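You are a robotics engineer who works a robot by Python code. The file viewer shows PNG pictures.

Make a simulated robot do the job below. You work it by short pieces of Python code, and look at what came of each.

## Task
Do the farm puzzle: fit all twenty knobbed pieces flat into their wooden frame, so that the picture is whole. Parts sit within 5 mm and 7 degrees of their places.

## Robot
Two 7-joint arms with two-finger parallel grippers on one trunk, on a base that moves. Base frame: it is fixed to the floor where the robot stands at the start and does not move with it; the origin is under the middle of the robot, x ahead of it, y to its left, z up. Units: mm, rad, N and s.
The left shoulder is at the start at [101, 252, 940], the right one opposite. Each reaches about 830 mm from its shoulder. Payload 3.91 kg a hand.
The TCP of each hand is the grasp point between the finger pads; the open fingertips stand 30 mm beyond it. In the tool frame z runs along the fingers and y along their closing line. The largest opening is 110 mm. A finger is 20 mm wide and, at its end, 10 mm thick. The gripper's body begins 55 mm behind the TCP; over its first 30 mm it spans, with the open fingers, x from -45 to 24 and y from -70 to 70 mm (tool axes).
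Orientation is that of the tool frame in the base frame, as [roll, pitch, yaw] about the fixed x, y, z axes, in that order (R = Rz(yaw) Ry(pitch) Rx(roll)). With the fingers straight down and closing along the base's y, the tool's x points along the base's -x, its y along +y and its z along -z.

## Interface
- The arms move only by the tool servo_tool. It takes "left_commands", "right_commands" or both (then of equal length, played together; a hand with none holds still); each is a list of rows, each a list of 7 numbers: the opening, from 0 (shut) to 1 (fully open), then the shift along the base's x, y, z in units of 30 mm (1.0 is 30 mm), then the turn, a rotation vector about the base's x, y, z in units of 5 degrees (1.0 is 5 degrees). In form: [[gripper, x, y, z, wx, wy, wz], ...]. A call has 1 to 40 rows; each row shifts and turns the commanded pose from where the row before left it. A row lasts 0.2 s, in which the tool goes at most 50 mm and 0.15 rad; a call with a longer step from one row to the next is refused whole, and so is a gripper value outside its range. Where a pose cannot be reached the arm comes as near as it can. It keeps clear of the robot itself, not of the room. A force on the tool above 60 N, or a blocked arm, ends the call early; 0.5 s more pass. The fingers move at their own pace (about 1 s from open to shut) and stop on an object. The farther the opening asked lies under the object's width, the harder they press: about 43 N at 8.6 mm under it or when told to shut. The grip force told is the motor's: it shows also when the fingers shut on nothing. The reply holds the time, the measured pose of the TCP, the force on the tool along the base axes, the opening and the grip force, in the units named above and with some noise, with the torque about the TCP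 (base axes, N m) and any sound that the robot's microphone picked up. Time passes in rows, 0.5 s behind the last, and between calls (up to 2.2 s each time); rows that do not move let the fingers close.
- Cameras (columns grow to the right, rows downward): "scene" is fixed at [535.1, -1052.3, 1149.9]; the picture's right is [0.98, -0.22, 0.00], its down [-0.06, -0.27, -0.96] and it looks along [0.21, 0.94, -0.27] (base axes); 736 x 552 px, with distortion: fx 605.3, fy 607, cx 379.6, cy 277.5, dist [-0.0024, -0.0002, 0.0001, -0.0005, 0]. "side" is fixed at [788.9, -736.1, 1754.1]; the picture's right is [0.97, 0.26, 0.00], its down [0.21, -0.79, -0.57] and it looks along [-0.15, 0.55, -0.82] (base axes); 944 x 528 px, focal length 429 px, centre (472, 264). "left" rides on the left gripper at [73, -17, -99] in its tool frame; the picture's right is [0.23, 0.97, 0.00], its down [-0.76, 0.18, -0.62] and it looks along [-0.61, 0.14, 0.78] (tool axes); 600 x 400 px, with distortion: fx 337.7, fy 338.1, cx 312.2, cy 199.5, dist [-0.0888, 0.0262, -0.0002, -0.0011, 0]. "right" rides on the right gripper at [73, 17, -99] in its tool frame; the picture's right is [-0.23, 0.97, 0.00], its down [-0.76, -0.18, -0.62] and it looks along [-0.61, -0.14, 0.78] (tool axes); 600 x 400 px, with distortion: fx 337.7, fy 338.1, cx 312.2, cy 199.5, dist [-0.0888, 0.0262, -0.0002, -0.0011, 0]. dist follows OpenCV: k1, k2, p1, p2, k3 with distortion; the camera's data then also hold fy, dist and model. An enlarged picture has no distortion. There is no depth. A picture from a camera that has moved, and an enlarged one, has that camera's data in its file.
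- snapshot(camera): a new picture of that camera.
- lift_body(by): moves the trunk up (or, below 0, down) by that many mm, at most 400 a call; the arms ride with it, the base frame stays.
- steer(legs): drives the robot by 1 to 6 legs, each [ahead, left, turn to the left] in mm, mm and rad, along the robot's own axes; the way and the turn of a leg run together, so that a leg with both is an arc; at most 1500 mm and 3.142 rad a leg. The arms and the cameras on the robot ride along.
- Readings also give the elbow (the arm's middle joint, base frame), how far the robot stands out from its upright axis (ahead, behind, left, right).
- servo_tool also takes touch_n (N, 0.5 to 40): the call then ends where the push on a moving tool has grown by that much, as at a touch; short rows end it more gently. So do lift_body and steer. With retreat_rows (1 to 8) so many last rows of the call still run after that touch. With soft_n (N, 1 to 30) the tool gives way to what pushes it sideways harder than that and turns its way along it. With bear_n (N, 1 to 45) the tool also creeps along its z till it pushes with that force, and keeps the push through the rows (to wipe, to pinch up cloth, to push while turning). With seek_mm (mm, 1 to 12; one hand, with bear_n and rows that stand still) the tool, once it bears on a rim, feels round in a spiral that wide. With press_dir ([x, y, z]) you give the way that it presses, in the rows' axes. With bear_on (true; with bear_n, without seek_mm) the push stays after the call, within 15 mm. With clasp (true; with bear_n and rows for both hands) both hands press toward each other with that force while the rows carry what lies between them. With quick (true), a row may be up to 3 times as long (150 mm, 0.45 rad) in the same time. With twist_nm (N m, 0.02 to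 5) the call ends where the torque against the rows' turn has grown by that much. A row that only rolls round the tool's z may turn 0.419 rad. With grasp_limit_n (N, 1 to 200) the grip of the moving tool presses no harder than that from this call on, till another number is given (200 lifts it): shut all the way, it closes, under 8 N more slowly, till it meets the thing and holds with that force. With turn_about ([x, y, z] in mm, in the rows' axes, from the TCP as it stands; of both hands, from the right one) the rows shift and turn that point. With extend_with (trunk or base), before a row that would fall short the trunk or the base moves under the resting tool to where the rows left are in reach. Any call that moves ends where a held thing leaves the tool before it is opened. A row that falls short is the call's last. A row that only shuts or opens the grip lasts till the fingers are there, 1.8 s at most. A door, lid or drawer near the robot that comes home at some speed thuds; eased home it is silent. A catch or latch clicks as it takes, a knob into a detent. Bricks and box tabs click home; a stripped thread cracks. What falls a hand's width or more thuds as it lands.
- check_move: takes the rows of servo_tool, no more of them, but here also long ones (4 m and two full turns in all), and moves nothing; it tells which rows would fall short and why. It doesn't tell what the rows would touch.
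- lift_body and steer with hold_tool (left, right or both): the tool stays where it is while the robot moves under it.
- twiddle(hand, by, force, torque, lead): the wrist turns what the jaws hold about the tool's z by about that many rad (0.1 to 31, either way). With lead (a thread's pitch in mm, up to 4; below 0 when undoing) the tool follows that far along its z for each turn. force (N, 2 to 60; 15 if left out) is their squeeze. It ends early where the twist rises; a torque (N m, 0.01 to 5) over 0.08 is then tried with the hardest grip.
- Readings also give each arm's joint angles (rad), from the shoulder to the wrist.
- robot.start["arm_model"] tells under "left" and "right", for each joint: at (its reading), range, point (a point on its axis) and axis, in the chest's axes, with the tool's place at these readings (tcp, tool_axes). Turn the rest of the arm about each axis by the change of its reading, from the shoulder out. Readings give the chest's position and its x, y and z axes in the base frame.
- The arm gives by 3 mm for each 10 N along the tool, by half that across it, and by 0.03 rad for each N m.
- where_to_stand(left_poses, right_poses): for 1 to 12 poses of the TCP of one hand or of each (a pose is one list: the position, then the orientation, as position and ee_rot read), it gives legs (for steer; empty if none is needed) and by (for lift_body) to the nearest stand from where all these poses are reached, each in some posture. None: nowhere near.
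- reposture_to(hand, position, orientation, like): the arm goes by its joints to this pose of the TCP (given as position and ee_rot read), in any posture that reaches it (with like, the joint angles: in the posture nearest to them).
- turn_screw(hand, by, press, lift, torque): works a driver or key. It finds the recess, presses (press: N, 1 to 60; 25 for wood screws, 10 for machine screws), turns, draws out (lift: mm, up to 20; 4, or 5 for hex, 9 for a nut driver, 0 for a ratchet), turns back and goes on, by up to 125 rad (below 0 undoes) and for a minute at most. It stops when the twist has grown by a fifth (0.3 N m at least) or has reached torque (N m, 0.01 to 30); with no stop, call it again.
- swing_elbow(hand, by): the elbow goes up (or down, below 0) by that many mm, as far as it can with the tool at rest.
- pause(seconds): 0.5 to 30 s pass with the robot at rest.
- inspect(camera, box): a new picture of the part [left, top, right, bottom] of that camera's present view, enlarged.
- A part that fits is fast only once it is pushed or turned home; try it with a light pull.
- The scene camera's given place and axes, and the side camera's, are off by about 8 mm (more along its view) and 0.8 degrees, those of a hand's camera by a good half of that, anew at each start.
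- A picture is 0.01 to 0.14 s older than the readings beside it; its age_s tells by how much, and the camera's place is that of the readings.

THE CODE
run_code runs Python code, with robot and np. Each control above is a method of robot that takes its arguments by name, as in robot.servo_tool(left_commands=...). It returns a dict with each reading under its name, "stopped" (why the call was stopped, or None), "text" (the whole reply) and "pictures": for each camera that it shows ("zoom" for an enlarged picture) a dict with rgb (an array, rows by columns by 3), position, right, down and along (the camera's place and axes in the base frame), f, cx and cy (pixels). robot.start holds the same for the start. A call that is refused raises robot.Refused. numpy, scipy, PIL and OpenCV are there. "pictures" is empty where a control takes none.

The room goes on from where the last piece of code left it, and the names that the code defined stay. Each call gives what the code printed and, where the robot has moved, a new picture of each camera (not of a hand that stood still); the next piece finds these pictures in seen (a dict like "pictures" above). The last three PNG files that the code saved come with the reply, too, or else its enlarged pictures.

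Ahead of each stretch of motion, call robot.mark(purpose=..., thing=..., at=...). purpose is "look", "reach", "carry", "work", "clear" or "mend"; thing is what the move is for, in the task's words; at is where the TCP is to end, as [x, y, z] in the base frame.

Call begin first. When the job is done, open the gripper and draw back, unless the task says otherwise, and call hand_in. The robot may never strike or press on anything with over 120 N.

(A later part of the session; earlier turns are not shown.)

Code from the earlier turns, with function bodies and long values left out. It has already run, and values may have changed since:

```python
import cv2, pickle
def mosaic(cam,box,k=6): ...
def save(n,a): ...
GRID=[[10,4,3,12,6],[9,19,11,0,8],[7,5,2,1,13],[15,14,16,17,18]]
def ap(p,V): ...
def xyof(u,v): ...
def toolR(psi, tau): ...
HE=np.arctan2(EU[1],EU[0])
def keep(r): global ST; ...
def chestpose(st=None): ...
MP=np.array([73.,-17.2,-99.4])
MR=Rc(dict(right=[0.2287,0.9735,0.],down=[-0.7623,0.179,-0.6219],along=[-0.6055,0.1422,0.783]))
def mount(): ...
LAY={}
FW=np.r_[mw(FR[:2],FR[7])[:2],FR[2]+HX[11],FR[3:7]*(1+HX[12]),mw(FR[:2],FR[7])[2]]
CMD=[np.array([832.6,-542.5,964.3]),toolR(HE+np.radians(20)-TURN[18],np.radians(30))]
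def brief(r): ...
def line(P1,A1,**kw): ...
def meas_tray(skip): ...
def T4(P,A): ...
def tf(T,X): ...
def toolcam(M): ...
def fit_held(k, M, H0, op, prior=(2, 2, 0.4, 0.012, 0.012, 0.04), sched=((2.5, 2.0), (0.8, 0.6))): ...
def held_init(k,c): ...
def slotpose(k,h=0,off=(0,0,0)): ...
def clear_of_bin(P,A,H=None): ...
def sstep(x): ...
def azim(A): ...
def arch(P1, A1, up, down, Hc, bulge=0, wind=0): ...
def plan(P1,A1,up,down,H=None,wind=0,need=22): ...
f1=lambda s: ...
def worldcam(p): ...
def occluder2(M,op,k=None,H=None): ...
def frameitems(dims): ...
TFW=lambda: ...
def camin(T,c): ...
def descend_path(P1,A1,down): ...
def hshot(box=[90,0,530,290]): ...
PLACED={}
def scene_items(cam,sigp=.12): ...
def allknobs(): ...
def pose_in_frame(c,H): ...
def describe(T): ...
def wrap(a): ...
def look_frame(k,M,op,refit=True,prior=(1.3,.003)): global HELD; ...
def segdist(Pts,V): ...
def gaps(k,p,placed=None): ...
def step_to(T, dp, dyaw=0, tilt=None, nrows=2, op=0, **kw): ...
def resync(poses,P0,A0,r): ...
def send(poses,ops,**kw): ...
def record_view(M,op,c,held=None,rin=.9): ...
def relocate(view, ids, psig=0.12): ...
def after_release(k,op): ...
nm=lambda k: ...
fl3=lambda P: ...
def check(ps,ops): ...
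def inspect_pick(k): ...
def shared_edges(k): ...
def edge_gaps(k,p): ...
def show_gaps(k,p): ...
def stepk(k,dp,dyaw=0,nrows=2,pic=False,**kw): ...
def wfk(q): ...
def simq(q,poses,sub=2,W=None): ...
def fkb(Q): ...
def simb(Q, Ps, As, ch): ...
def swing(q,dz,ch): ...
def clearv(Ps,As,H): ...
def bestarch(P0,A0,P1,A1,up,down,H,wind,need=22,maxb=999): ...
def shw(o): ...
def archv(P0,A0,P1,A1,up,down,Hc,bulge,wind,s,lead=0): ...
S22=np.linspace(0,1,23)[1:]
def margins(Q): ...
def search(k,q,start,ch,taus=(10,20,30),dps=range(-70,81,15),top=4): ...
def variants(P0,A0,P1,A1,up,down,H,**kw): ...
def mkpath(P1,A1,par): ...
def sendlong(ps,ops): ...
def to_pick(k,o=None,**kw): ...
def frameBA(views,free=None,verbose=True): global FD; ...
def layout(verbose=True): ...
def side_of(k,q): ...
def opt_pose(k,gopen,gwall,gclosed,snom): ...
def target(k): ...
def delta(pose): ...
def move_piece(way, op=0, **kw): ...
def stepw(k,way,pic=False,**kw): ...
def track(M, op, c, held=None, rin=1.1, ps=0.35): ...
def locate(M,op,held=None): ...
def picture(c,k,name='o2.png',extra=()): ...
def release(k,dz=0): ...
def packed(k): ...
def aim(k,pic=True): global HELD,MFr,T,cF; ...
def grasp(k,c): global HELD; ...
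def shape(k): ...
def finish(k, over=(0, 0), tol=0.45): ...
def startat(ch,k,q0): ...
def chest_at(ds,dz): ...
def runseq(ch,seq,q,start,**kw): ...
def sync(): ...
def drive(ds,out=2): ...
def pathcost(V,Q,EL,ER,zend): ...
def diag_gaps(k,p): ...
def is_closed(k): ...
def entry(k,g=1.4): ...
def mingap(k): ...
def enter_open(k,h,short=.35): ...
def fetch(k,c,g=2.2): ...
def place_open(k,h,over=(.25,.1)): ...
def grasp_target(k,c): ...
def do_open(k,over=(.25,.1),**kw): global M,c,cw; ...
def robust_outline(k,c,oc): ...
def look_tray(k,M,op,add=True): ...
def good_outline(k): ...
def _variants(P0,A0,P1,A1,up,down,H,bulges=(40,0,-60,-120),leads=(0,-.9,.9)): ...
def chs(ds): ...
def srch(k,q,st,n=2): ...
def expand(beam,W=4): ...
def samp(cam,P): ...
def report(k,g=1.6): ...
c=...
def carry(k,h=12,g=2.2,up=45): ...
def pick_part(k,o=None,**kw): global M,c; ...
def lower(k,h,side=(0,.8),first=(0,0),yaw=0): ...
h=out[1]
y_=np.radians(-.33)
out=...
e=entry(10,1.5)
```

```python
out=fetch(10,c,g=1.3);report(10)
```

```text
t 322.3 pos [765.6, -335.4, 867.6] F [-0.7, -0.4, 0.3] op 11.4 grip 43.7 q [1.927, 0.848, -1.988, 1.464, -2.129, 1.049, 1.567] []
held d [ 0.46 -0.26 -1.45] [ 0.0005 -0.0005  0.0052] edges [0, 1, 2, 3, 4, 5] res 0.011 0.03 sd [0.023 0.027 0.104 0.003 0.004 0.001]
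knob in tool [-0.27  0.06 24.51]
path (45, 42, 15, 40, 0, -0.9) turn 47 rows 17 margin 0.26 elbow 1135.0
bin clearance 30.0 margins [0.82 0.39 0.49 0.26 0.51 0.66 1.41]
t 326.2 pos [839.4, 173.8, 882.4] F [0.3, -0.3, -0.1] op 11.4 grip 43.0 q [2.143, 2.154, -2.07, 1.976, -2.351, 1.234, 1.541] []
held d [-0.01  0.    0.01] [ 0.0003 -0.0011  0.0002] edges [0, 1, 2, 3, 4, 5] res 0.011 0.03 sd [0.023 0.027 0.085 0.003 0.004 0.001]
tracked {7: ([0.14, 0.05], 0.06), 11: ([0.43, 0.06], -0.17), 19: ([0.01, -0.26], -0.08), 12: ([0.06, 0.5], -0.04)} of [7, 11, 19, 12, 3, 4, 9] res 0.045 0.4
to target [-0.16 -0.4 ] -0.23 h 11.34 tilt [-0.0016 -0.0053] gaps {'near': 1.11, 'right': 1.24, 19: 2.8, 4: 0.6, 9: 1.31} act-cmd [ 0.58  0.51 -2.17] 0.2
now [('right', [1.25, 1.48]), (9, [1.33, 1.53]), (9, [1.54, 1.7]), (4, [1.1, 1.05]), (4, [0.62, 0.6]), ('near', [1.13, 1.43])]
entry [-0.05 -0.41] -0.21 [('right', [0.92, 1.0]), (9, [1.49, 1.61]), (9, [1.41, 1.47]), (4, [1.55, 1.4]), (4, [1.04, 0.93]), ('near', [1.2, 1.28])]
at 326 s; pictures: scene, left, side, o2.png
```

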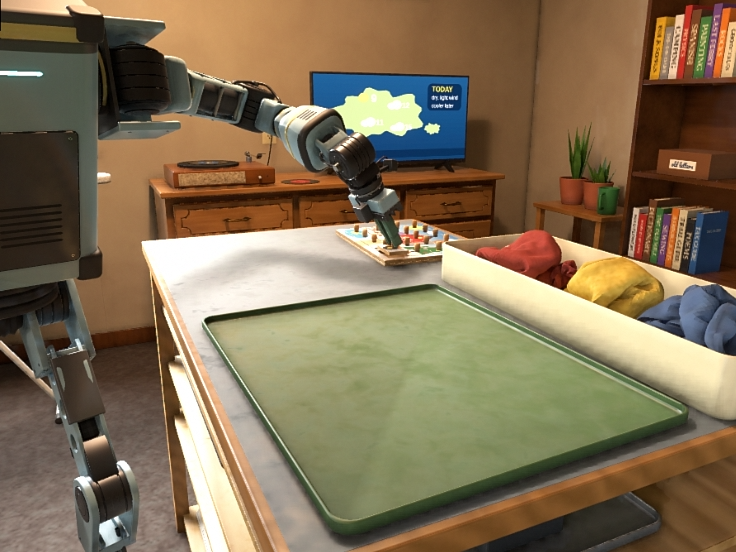

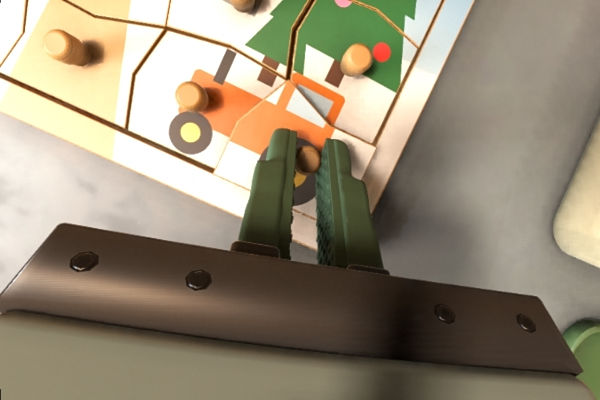

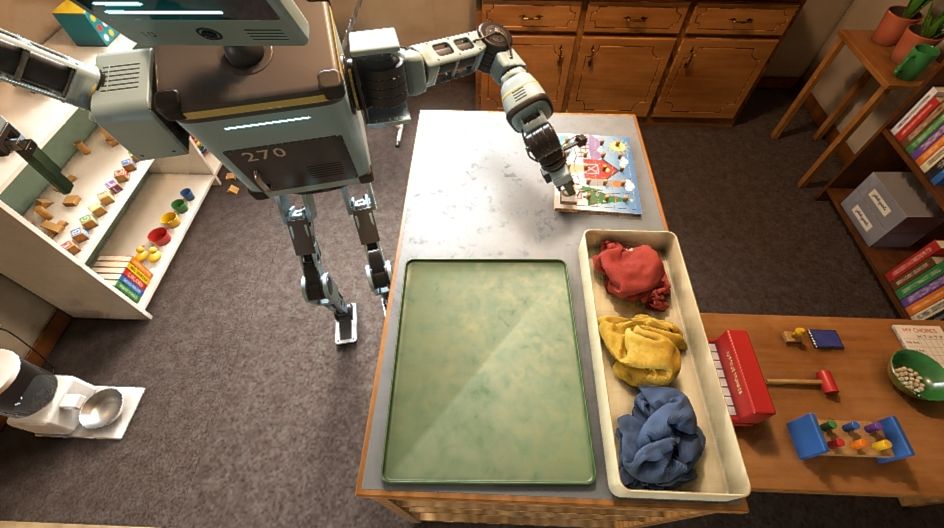

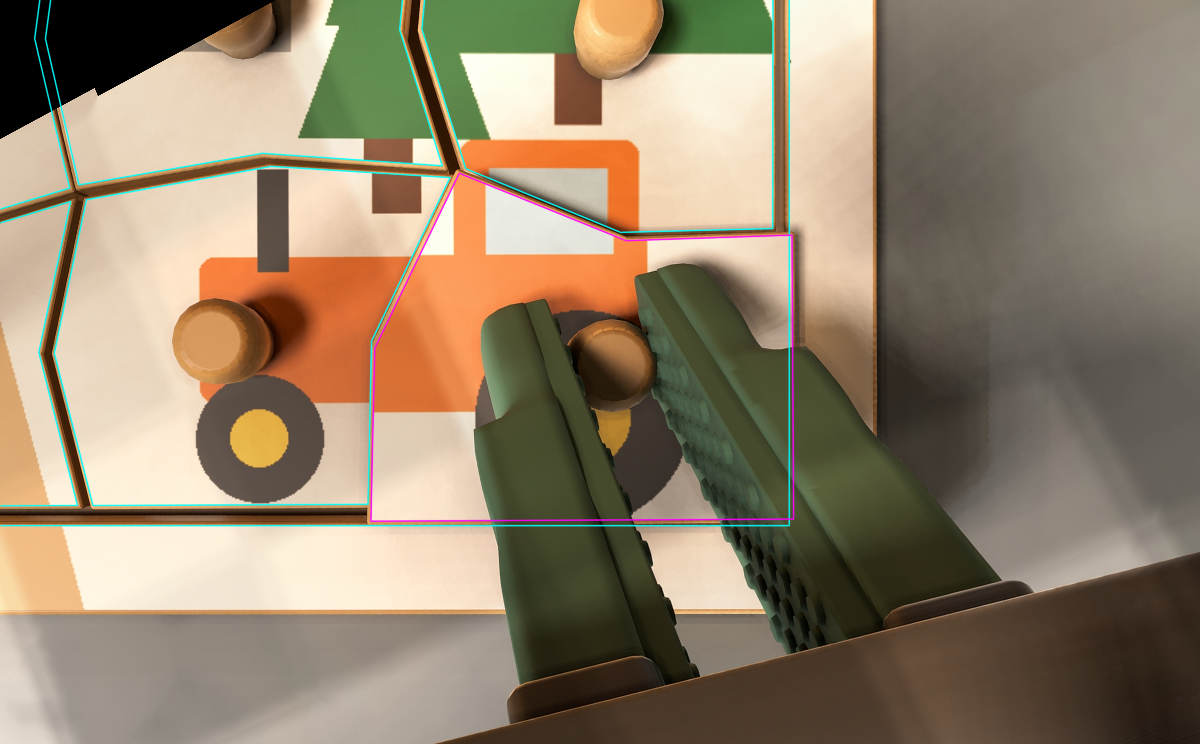

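```python
h=out[1];y_=np.radians(-.15)
out=stepw(10,[((.15,0,9.8-h),y_*.7),((.2,.05,8.2-h),y_),((.2,.1,6-h),y_),((.25,.25,3.9-h),y_),((.3,.4,2.2-h),y_)],touch_n=5);report(10)
if out[1]<5: cw=finish(10)
```

```text
t 327.6 pos [840.9, 174.4, 870.4] F [0.0, 0.1, -0.4] op 11.4 grip 43.0 q [2.169, 2.15, -2.114, 1.958, -2.372, 1.22, 1.548] []
held d [ 0.   -0.    0.01] [-0.     -0.0008  0.0002] edges [0, 1, 2, 3, 4, 5] res 0.01 0.02 sd [0.023 0.027 0.085 0.003 0.004 0.001]
tracked {} of [7, 19, 3, 4, 9] res 0.047 0.38
to target [-0.6  -0.33] -0.22 h 2.02 tilt [-0.001  -0.0041] gaps {'near': 1.55, 'right': 1.18, 19: 2.6, 4: 0.7, 9: 0.83} act-cmd [ 0.72  0.06 -2.36] 0.33
cmd [ 0.3   0.4  -9.14] -0.15 act [ 0.44 -0.06 -9.32] -0.0
now [('right', [1.19, 1.42]), (9, [0.85, 1.07]), (9, [1.08, 1.26]), (4, [1.01, 0.97]), (4, [0.71, 0.7]), ('near', [1.57, 1.86])]
entry [-0.49 -0.33] -0.21 [('right', [0.94, 1.02]), (9, [1.45, 1.59]), (9, [1.39, 1.47]), (4, [1.58, 1.44]), (4, [1.06, 0.95]), ('near', [1.2, 1.27])]
t 328.4 pos [838.8, 173.8, 870.1] F [0.3, -0.4, 1.2] op 11.4 grip 43.0 q [2.168, 2.15, -2.121, 1.96, -2.377, 1.215, 1.555] []
held d [-0. -0.  0.] [-0.0001 -0.0007  0.    ] edges [0, 1, 2, 3, 4, 5] res 0.009 0.03 sd [0.023 0.027 0.085 0.003 0.004 0.001]
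tracked {} of [7, 19, 3, 4, 9] res 0.035 0.17
to target [ 0.73 -0.8 ] -0.17 h -0.49 tilt [-0.0009 -0.0051] gaps {'near': 0.26, 'right': 1.68, 19: 3.25, 4: 0.26, 9: 2.17} act-cmd [-0.13  0.8  -2.8 ] 0.5
cmd [-0.48 -0.26 -2.07] -0.22 act [-1.33  0.48 -2.5 ] -0.05
t 328.9 pos [838.7, 173.9, 870.1] F [-0.2, 0.2, 0.1] op 25.8 grip 0.0 q [2.164, 2.152, -2.119, 1.96, -2.377, 1.208, 1.546] []
tracked {10: ([0.35, -0.26], -0.03)} of [7, 19, 3, 4, 9, 10] res 0.037 0.19
released 10 off nominal [0.34 1.35] 0.14 [('right', [1.44, 1.61]), (9, [1.89, 2.07]), (9, [2.08, 2.22]), (4, [1.32, 1.24]), (4, [0.58, 0.54]), ('near', [0.64, 0.84])]
at 329 s; pictures: scene, left, side, o3.png
```

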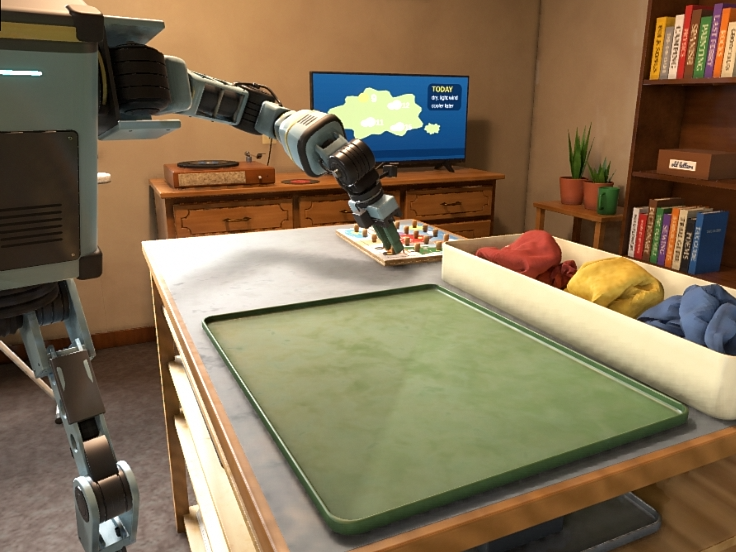

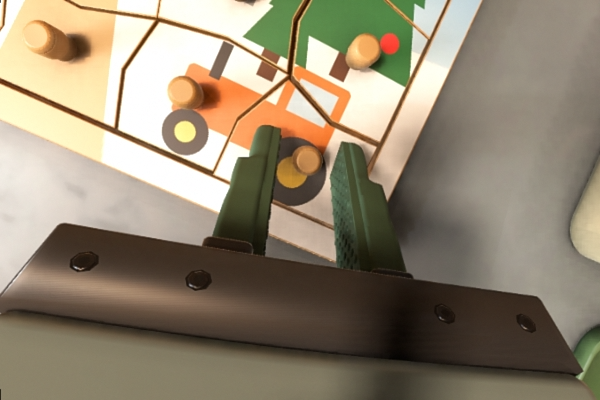

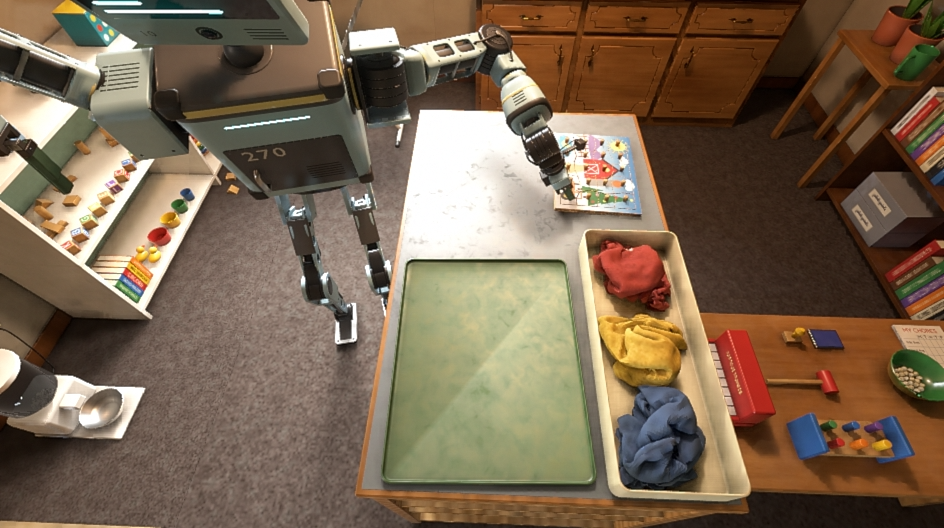

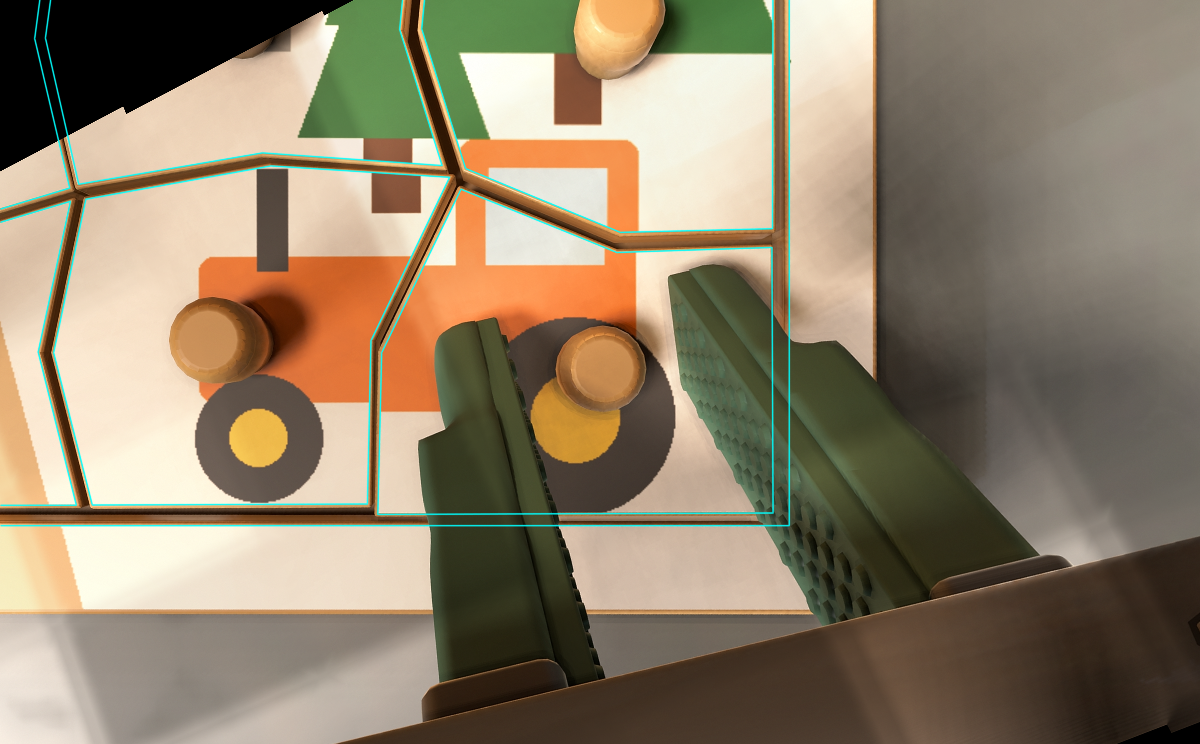

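```python
Mx=robot.snapshot(camera='left')['pictures']['left']
gx=np.array([[a,b] for a in np.linspace(-115,115,9) for b in np.linspace(-160,160,11)]);GW=np.c_[ap(FW[:3],gx),np.full(len(gx),FW[7])]
res=[];q0=np.array(ST['left_joint angles'],float)
def vis(P,A):
    Q=((GW-P)@A-MP)@MR.T if abs(np.linalg.det(MR)-1)<1e-3 and MR[2,2]>.7 and MR[2,0]<-.5 else ((GW-P)@A-MP)@MR
    x,y=Q[:,0]/Q[:,2],Q[:,1]/Q[:,2];r2=x*x+y*y;d=1-.0888*r2+.0262*r2*r2;u,v=312+338*x*d,199.5+338*y*d
    ok=(u>3)&(u<597)&(v>3)&(v<222+(u-65)*.15)&~((u>60)&(u<175)&(v>110))&~((u>425)&(u<540)&(v>160));return ok.mean()
cands=[]
for u in(380,410,440,470):
  for v in(50,90,130):
    for z in(1040,1080,1120):
      for tau in(15,22,30,36):
        for dp in(-20,-10,0,10):
            A=toolR(HE+np.radians(dp),np.radians(tau));P=np.r_[xyof(np.array([u,v],float)) if xyof.__code__.co_argcount==1 else xyof(u,v),z];cands.append((vis(P,A),u,v,z,tau,dp,P,A))
cands.sort(key=lambda c_:-c_[0]);top=cands[:150]
Ps=[];As=[]
for c_ in top:
    a_,b_,_=archv(CMD[0],CMD[1],c_[6],c_[7],40,.01,0,0,0,S22,0);Ps.append(a_);As.append(b_)
Q,EL,ER=simb(np.tile(q0,(len(top),1)),np.array(Ps),np.array(As),chestpose());mg=margins(Q)
good=[(c_,m) for c_,m,e in zip(top,mg,ER) if m.min()>.12 and e.max()<.03]
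for c_,m in good[:12]: print(np.round(c_[:6],2),m.round(2))
```

```text
[   0.9  470.    90.  1120.    36.    10. ] [0.82 0.17 0.52 0.43 0.52 0.41 1.49]
[   0.85  470.     50.   1120.     36.     10.  ] [0.82 0.27 0.52 0.42 0.52 0.33 1.49]
[   0.85  470.     90.   1080.     36.     10.  ] [0.82 0.13 0.52 0.42 0.52 0.51 1.49]
[   0.84  470.     90.   1120.     30.     10.  ] [0.82 0.21 0.52 0.46 0.52 0.34 1.49]
[   0.83  440.     50.   1120.     36.     10.  ] [0.82 0.22 0.52 0.34 0.52 0.3  1.49]
[   0.83  470.     50.   1120.     36.    -10.  ] [0.82 0.17 0.52 0.42 0.52 0.55 1.49]
[   0.83  470.     50.   1120.     36.      0.  ] [0.82 0.22 0.52 0.42 0.52 0.45 1.49]
[   0.82  470.     50.   1120.     36.    -20.  ] [0.82 0.14 0.52 0.42 0.52 0.64 1.49]
[   0.81  470.     90.   1120.     30.      0.  ] [0.82 0.17 0.52 0.45 0.52 0.43 1.49]
[   0.8  470.    50.  1080.    36.    10. ] [0.82 0.24 0.52 0.42 0.52 0.43 1.49]
[   0.79  440.     50.   1120.     36.      0.  ] [0.82 0.16 0.52 0.34 0.52 0.42 1.49]
[   0.79  470.     50.   1120.     30.     10.  ] [0.82 0.29 0.52 0.46 0.52 0.27 1.49]
at 329 s; pictures: none, as the robot has not moved
```

```python
A=toolR(HE+np.radians(10),np.radians(34));P=np.r_[xyof(np.array([455,80.])) if xyof.__code__.co_argcount==1 else xyof(455,80.),1140]
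ps,ss=mkpath(P,A,(45,.01,0,0,0,0));o0=ST['left_opening'];ops=o0+(110-o0)*sstep((ss-.2)/.6)
print(np.array([p_[0]-CMD[0] for p_ in ps]).round())
robot.mark(purpose='clear',thing='farm puzzle',at=fl3(P))
r=sendlong(ps,ops);brief(r)
MF=mosaic('left',[0,0,600,330]);save('o1.png',cv2.resize(MF['rgb'],None,fx=.45,fy=.45,interpolation=cv2.INTER_AREA))
save('o2.png',robot.inspect(camera='side',box=[520,120,680,222])['pictures']['zoom']['rgb'])
save('o3.png',robot.inspect(camera='scene',box=[330,190,470,295])['pictures']['zoom']['rgb'])
```

```text
path (45, 0.01, 0, 0, 0, 0) turn 0 rows 9 margin 0.2 elbow 1133.0
[[  0.   0.   7.]
 [  0.   0.  24.]
 [ -1.   2.  51.]
 [ -5.  19.  93.]
 [-10.  35. 134.]
 [-14.  51. 176.]
 [-19.  67. 217.]
 [-23.  81. 254.]
 [-24.  87. 269.]]
t 331.2 pos [810.7, 259.8, 1138.1] F [-0.3, 0.0, 0.1] op 109.6 grip 0.1 q [2.051, 2.37, -1.218, 2.073, -1.979, 1.712, 1.058] []
at 331 s; pictures: scene, left, side, o1.png, o2.png, o3.png
```

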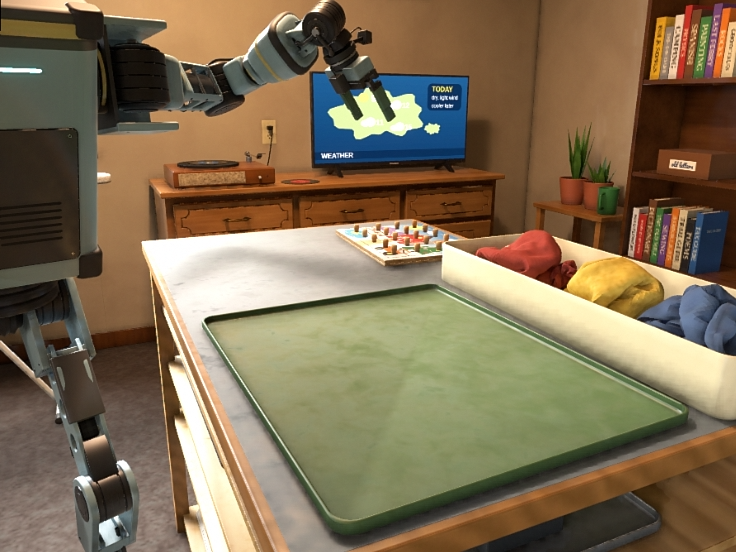

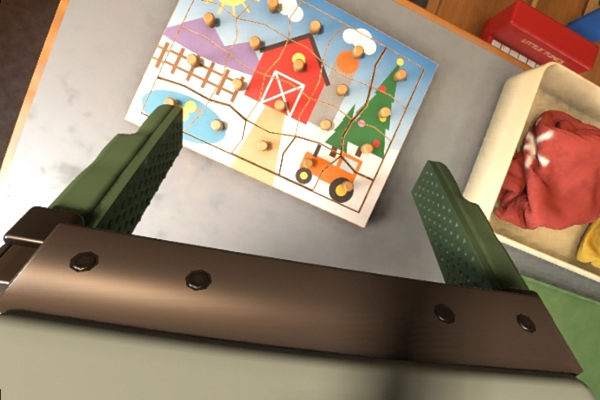

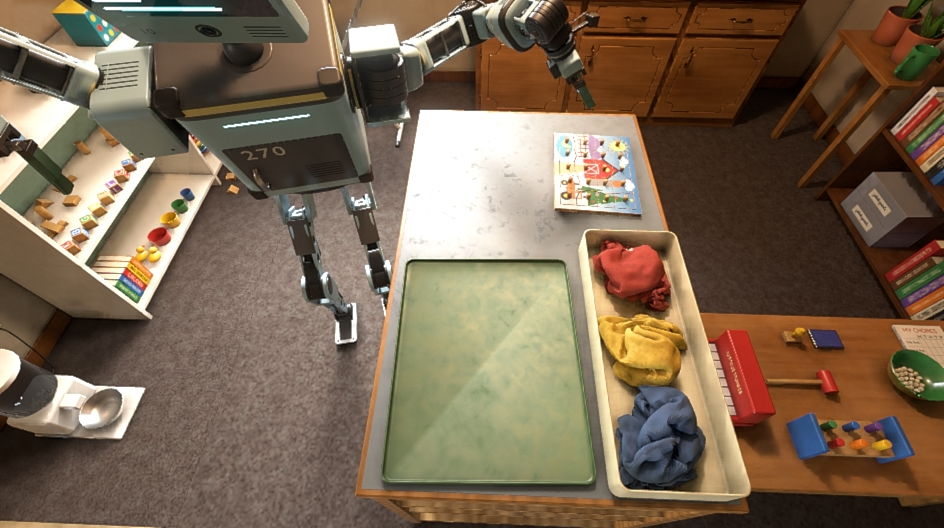

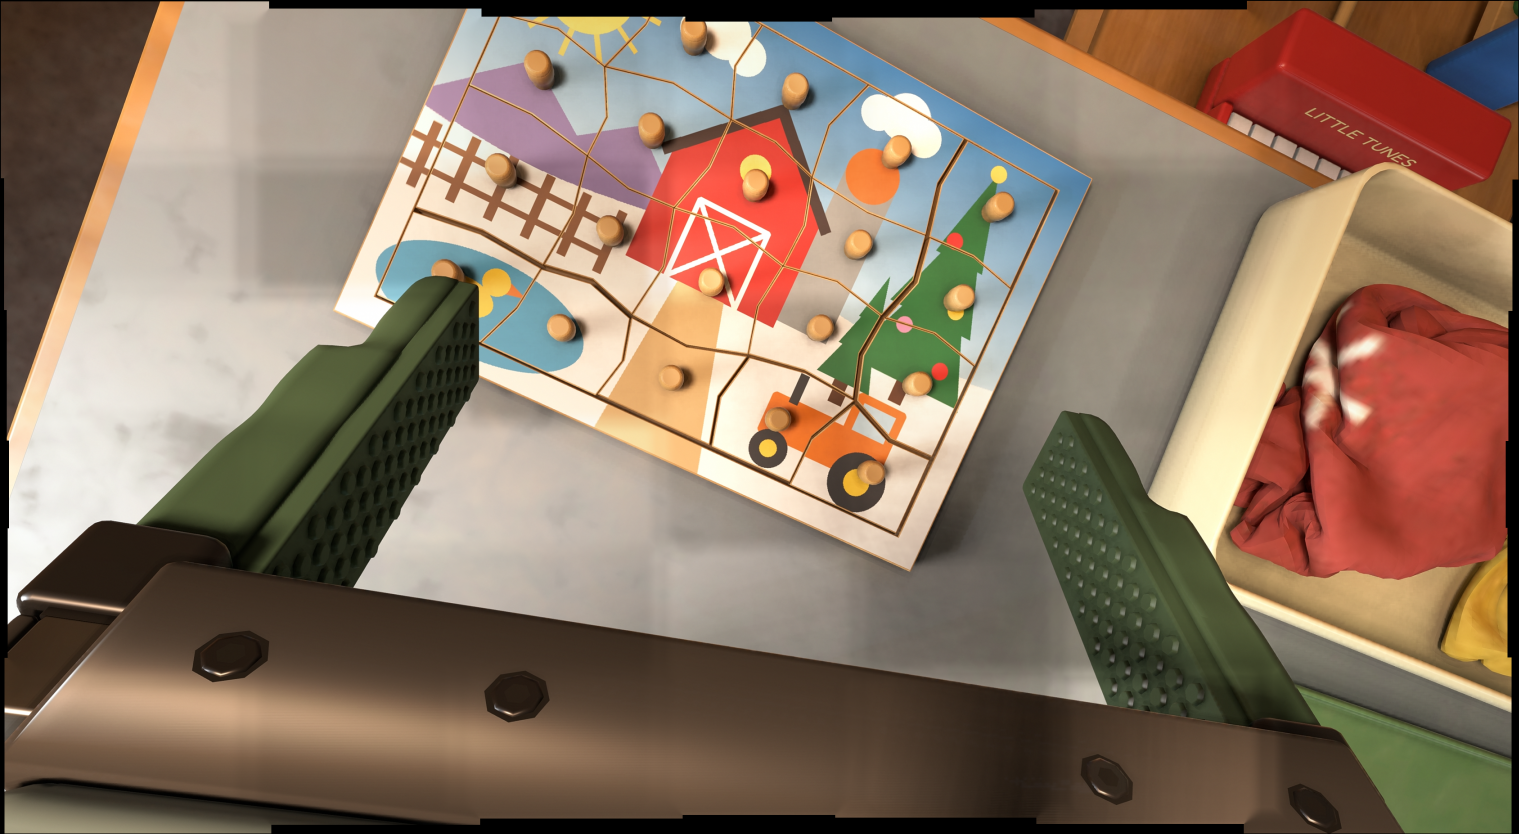

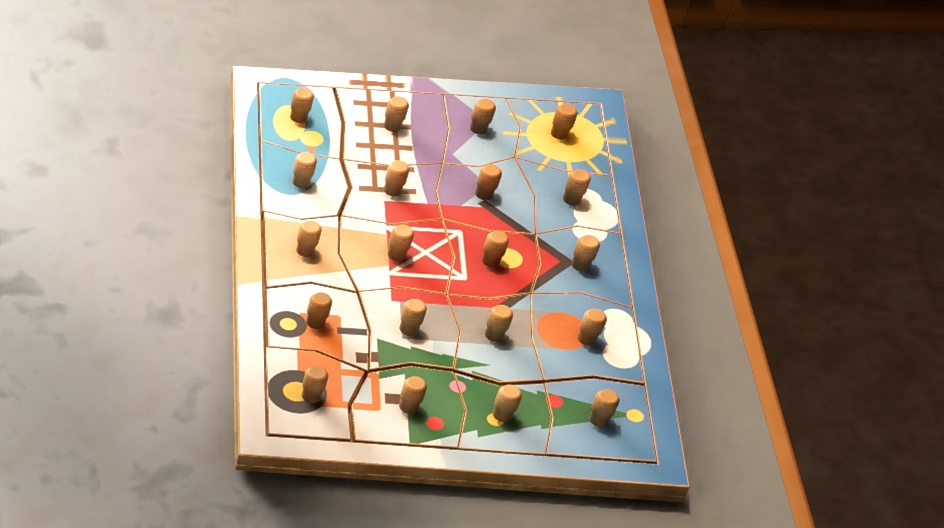

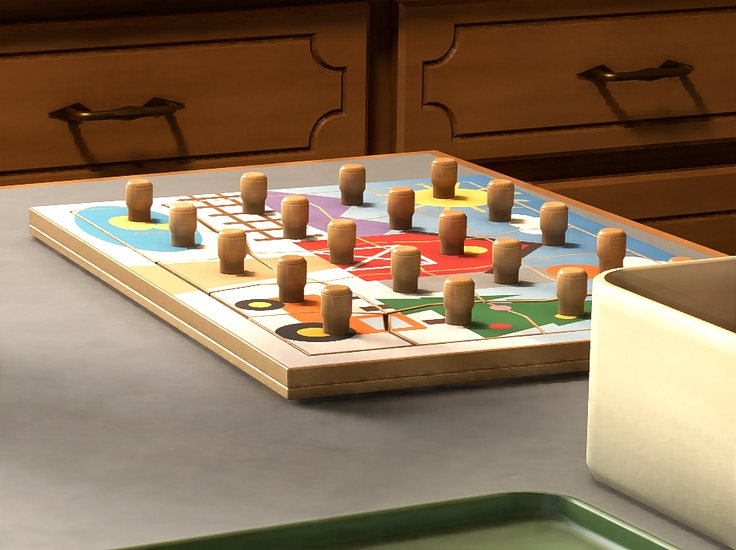

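```python
try:
    cE,vE=locate(MF,ST['left_opening'])
except Exception as e: print('locate',e)
D={k:np.r_[(PLACED[k]-LAY['PO'][k])[:2],np.degrees(wrap(PLACED[k][2]-LAY['PO'][k][2]))] for k in range(20)}
for row in GRID[::-1]: print([(k,round(float(np.hypot(*D[k][:2])),1),round(float(D[k][2]),1)) for k in row[::-1]])
print('max mm',max(np.hypot(*d[:2]) for d in D.values()).round(2),'max deg',max(abs(d[2]) for d in D.values()).round(2))
a=robot.start['pictures']['side']['rgb'];b=robot.snapshot(camera='side')['pictures']['side']['rgb']
save('o1.png',np.vstack([a,b]))
a=robot.start['pictures']['scene']['rgb'];b=robot.snapshot(camera='scene')['pictures']['scene']['rgb']
save('o2.png',np.hstack([a,b]))
```

```text
tracked {18: ([-0.23, 0.23], 0.15), 17: ([-0.21, 0.23], -0.02), 16: ([-0.04, 0.16], 0.28), 14: ([0.05, 0.28], -0.04), 13: ([-0.19, 0.23], 0.08), 1: ([-0.15, 0.33], 0.06), 2: ([0.04, 0.39], 0.1), 8: ([-0.02, 0.23], 0.14), 0: ([-0.06, 0.16], 0.15), 11: ([-0.35, 0.07], 0.16), 6: ([0.31, 0.21], 0.4), 19: ([0.2, 0.29], -0.03), 12: ([0.17, -0.56], 0.08), 3: ([-0.07, -0.47], 0.3), 4: ([-0.03, -0.17], 0.04), 9: ([-0.07, 0.13], 0.09)} of [18, 17, 16, 14, 15, 13, 1, 2, 5, 7, 8, 0, 11, 6, 19, 12, 3, 4, 9, 10] res 0.092 0.76
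[(18, 0.5, 0.1), (17, 1.0, -0.1), (16, 1.7, 0.1), (14, 2.4, 0.2), (15, 1.2, -0.0)]
[(13, 1.2, -0.0), (1, 1.7, 0.0), (2, 2.1, -0.0), (5, 2.6, 0.0), (7, 1.2, -0.2)]
[(8, 1.9, 0.1), (0, 2.3, -0.1), (11, 2.7, -0.0), (19, 3.5, -0.3), (9, 1.9, -0.1)]
[(6, 0.9, 0.4), (12, 1.3, 0.2), (3, 2.3, 0.2), (4, 2.1, 0.2), (10, 1.4, 0.1)]
max mm 3.47 max deg 0.37
at 331 s; pictures: o1.png, o2.png
```

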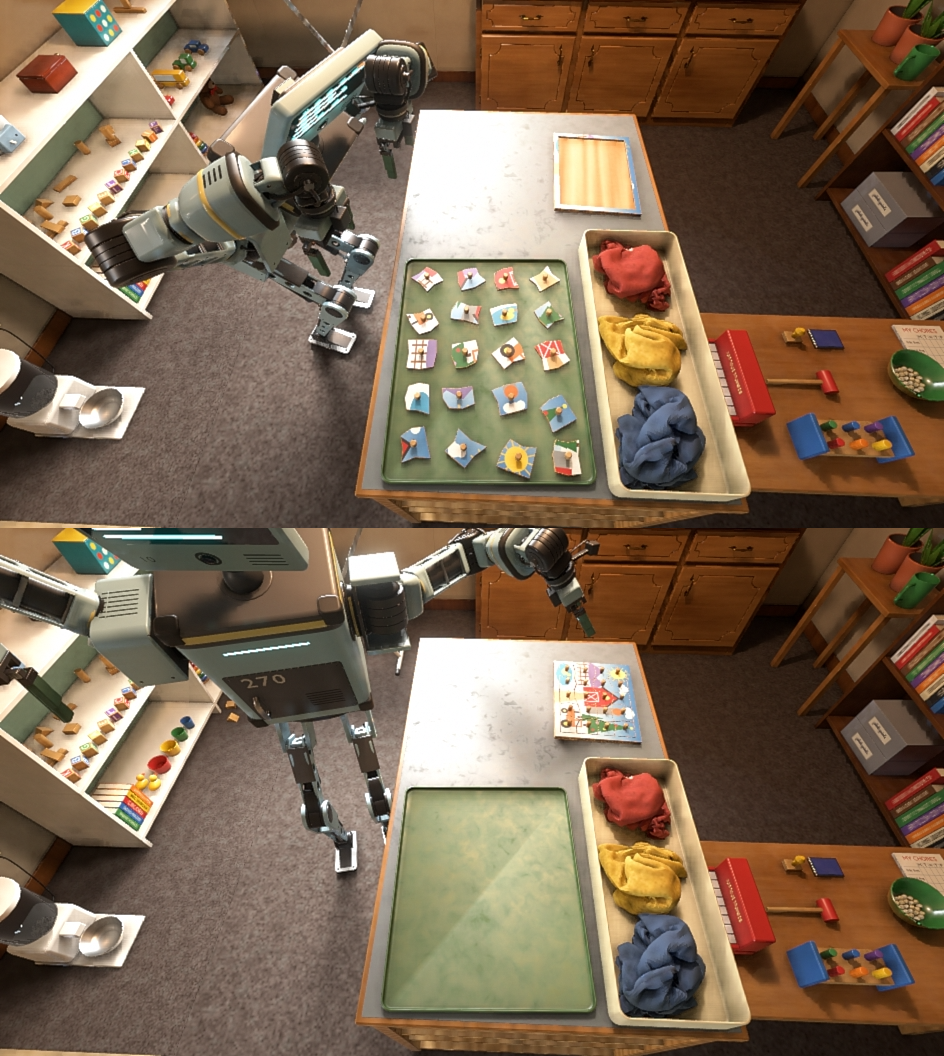

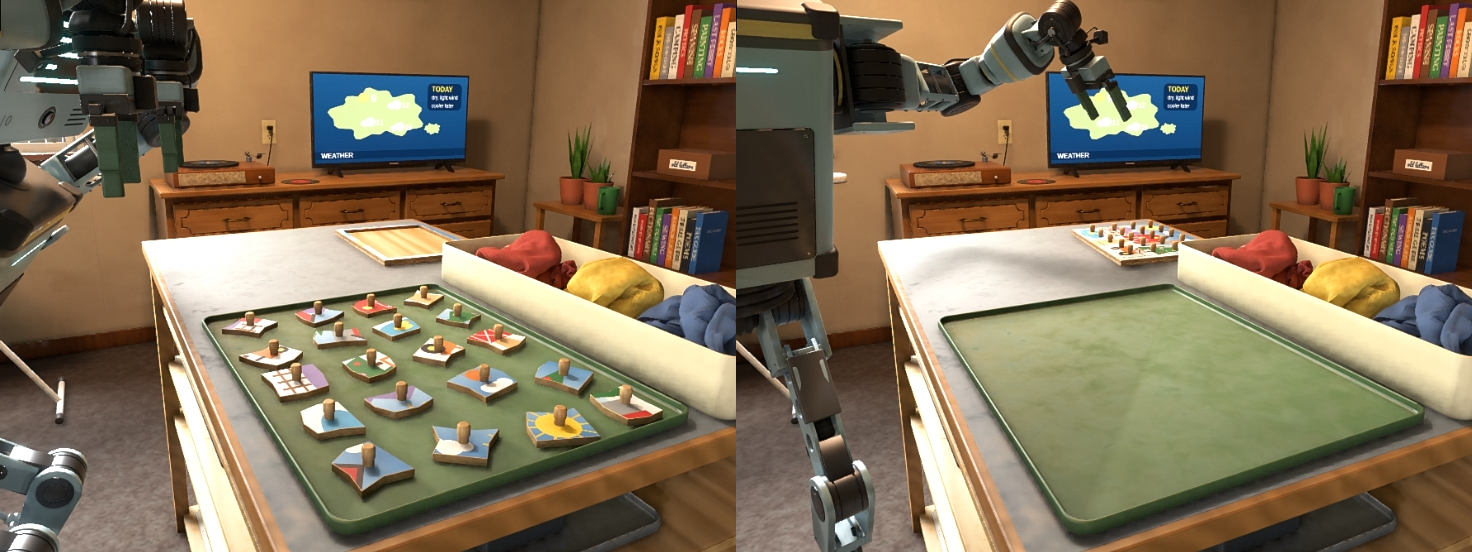

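Request:
hand_in()

```text
Handed in.
```

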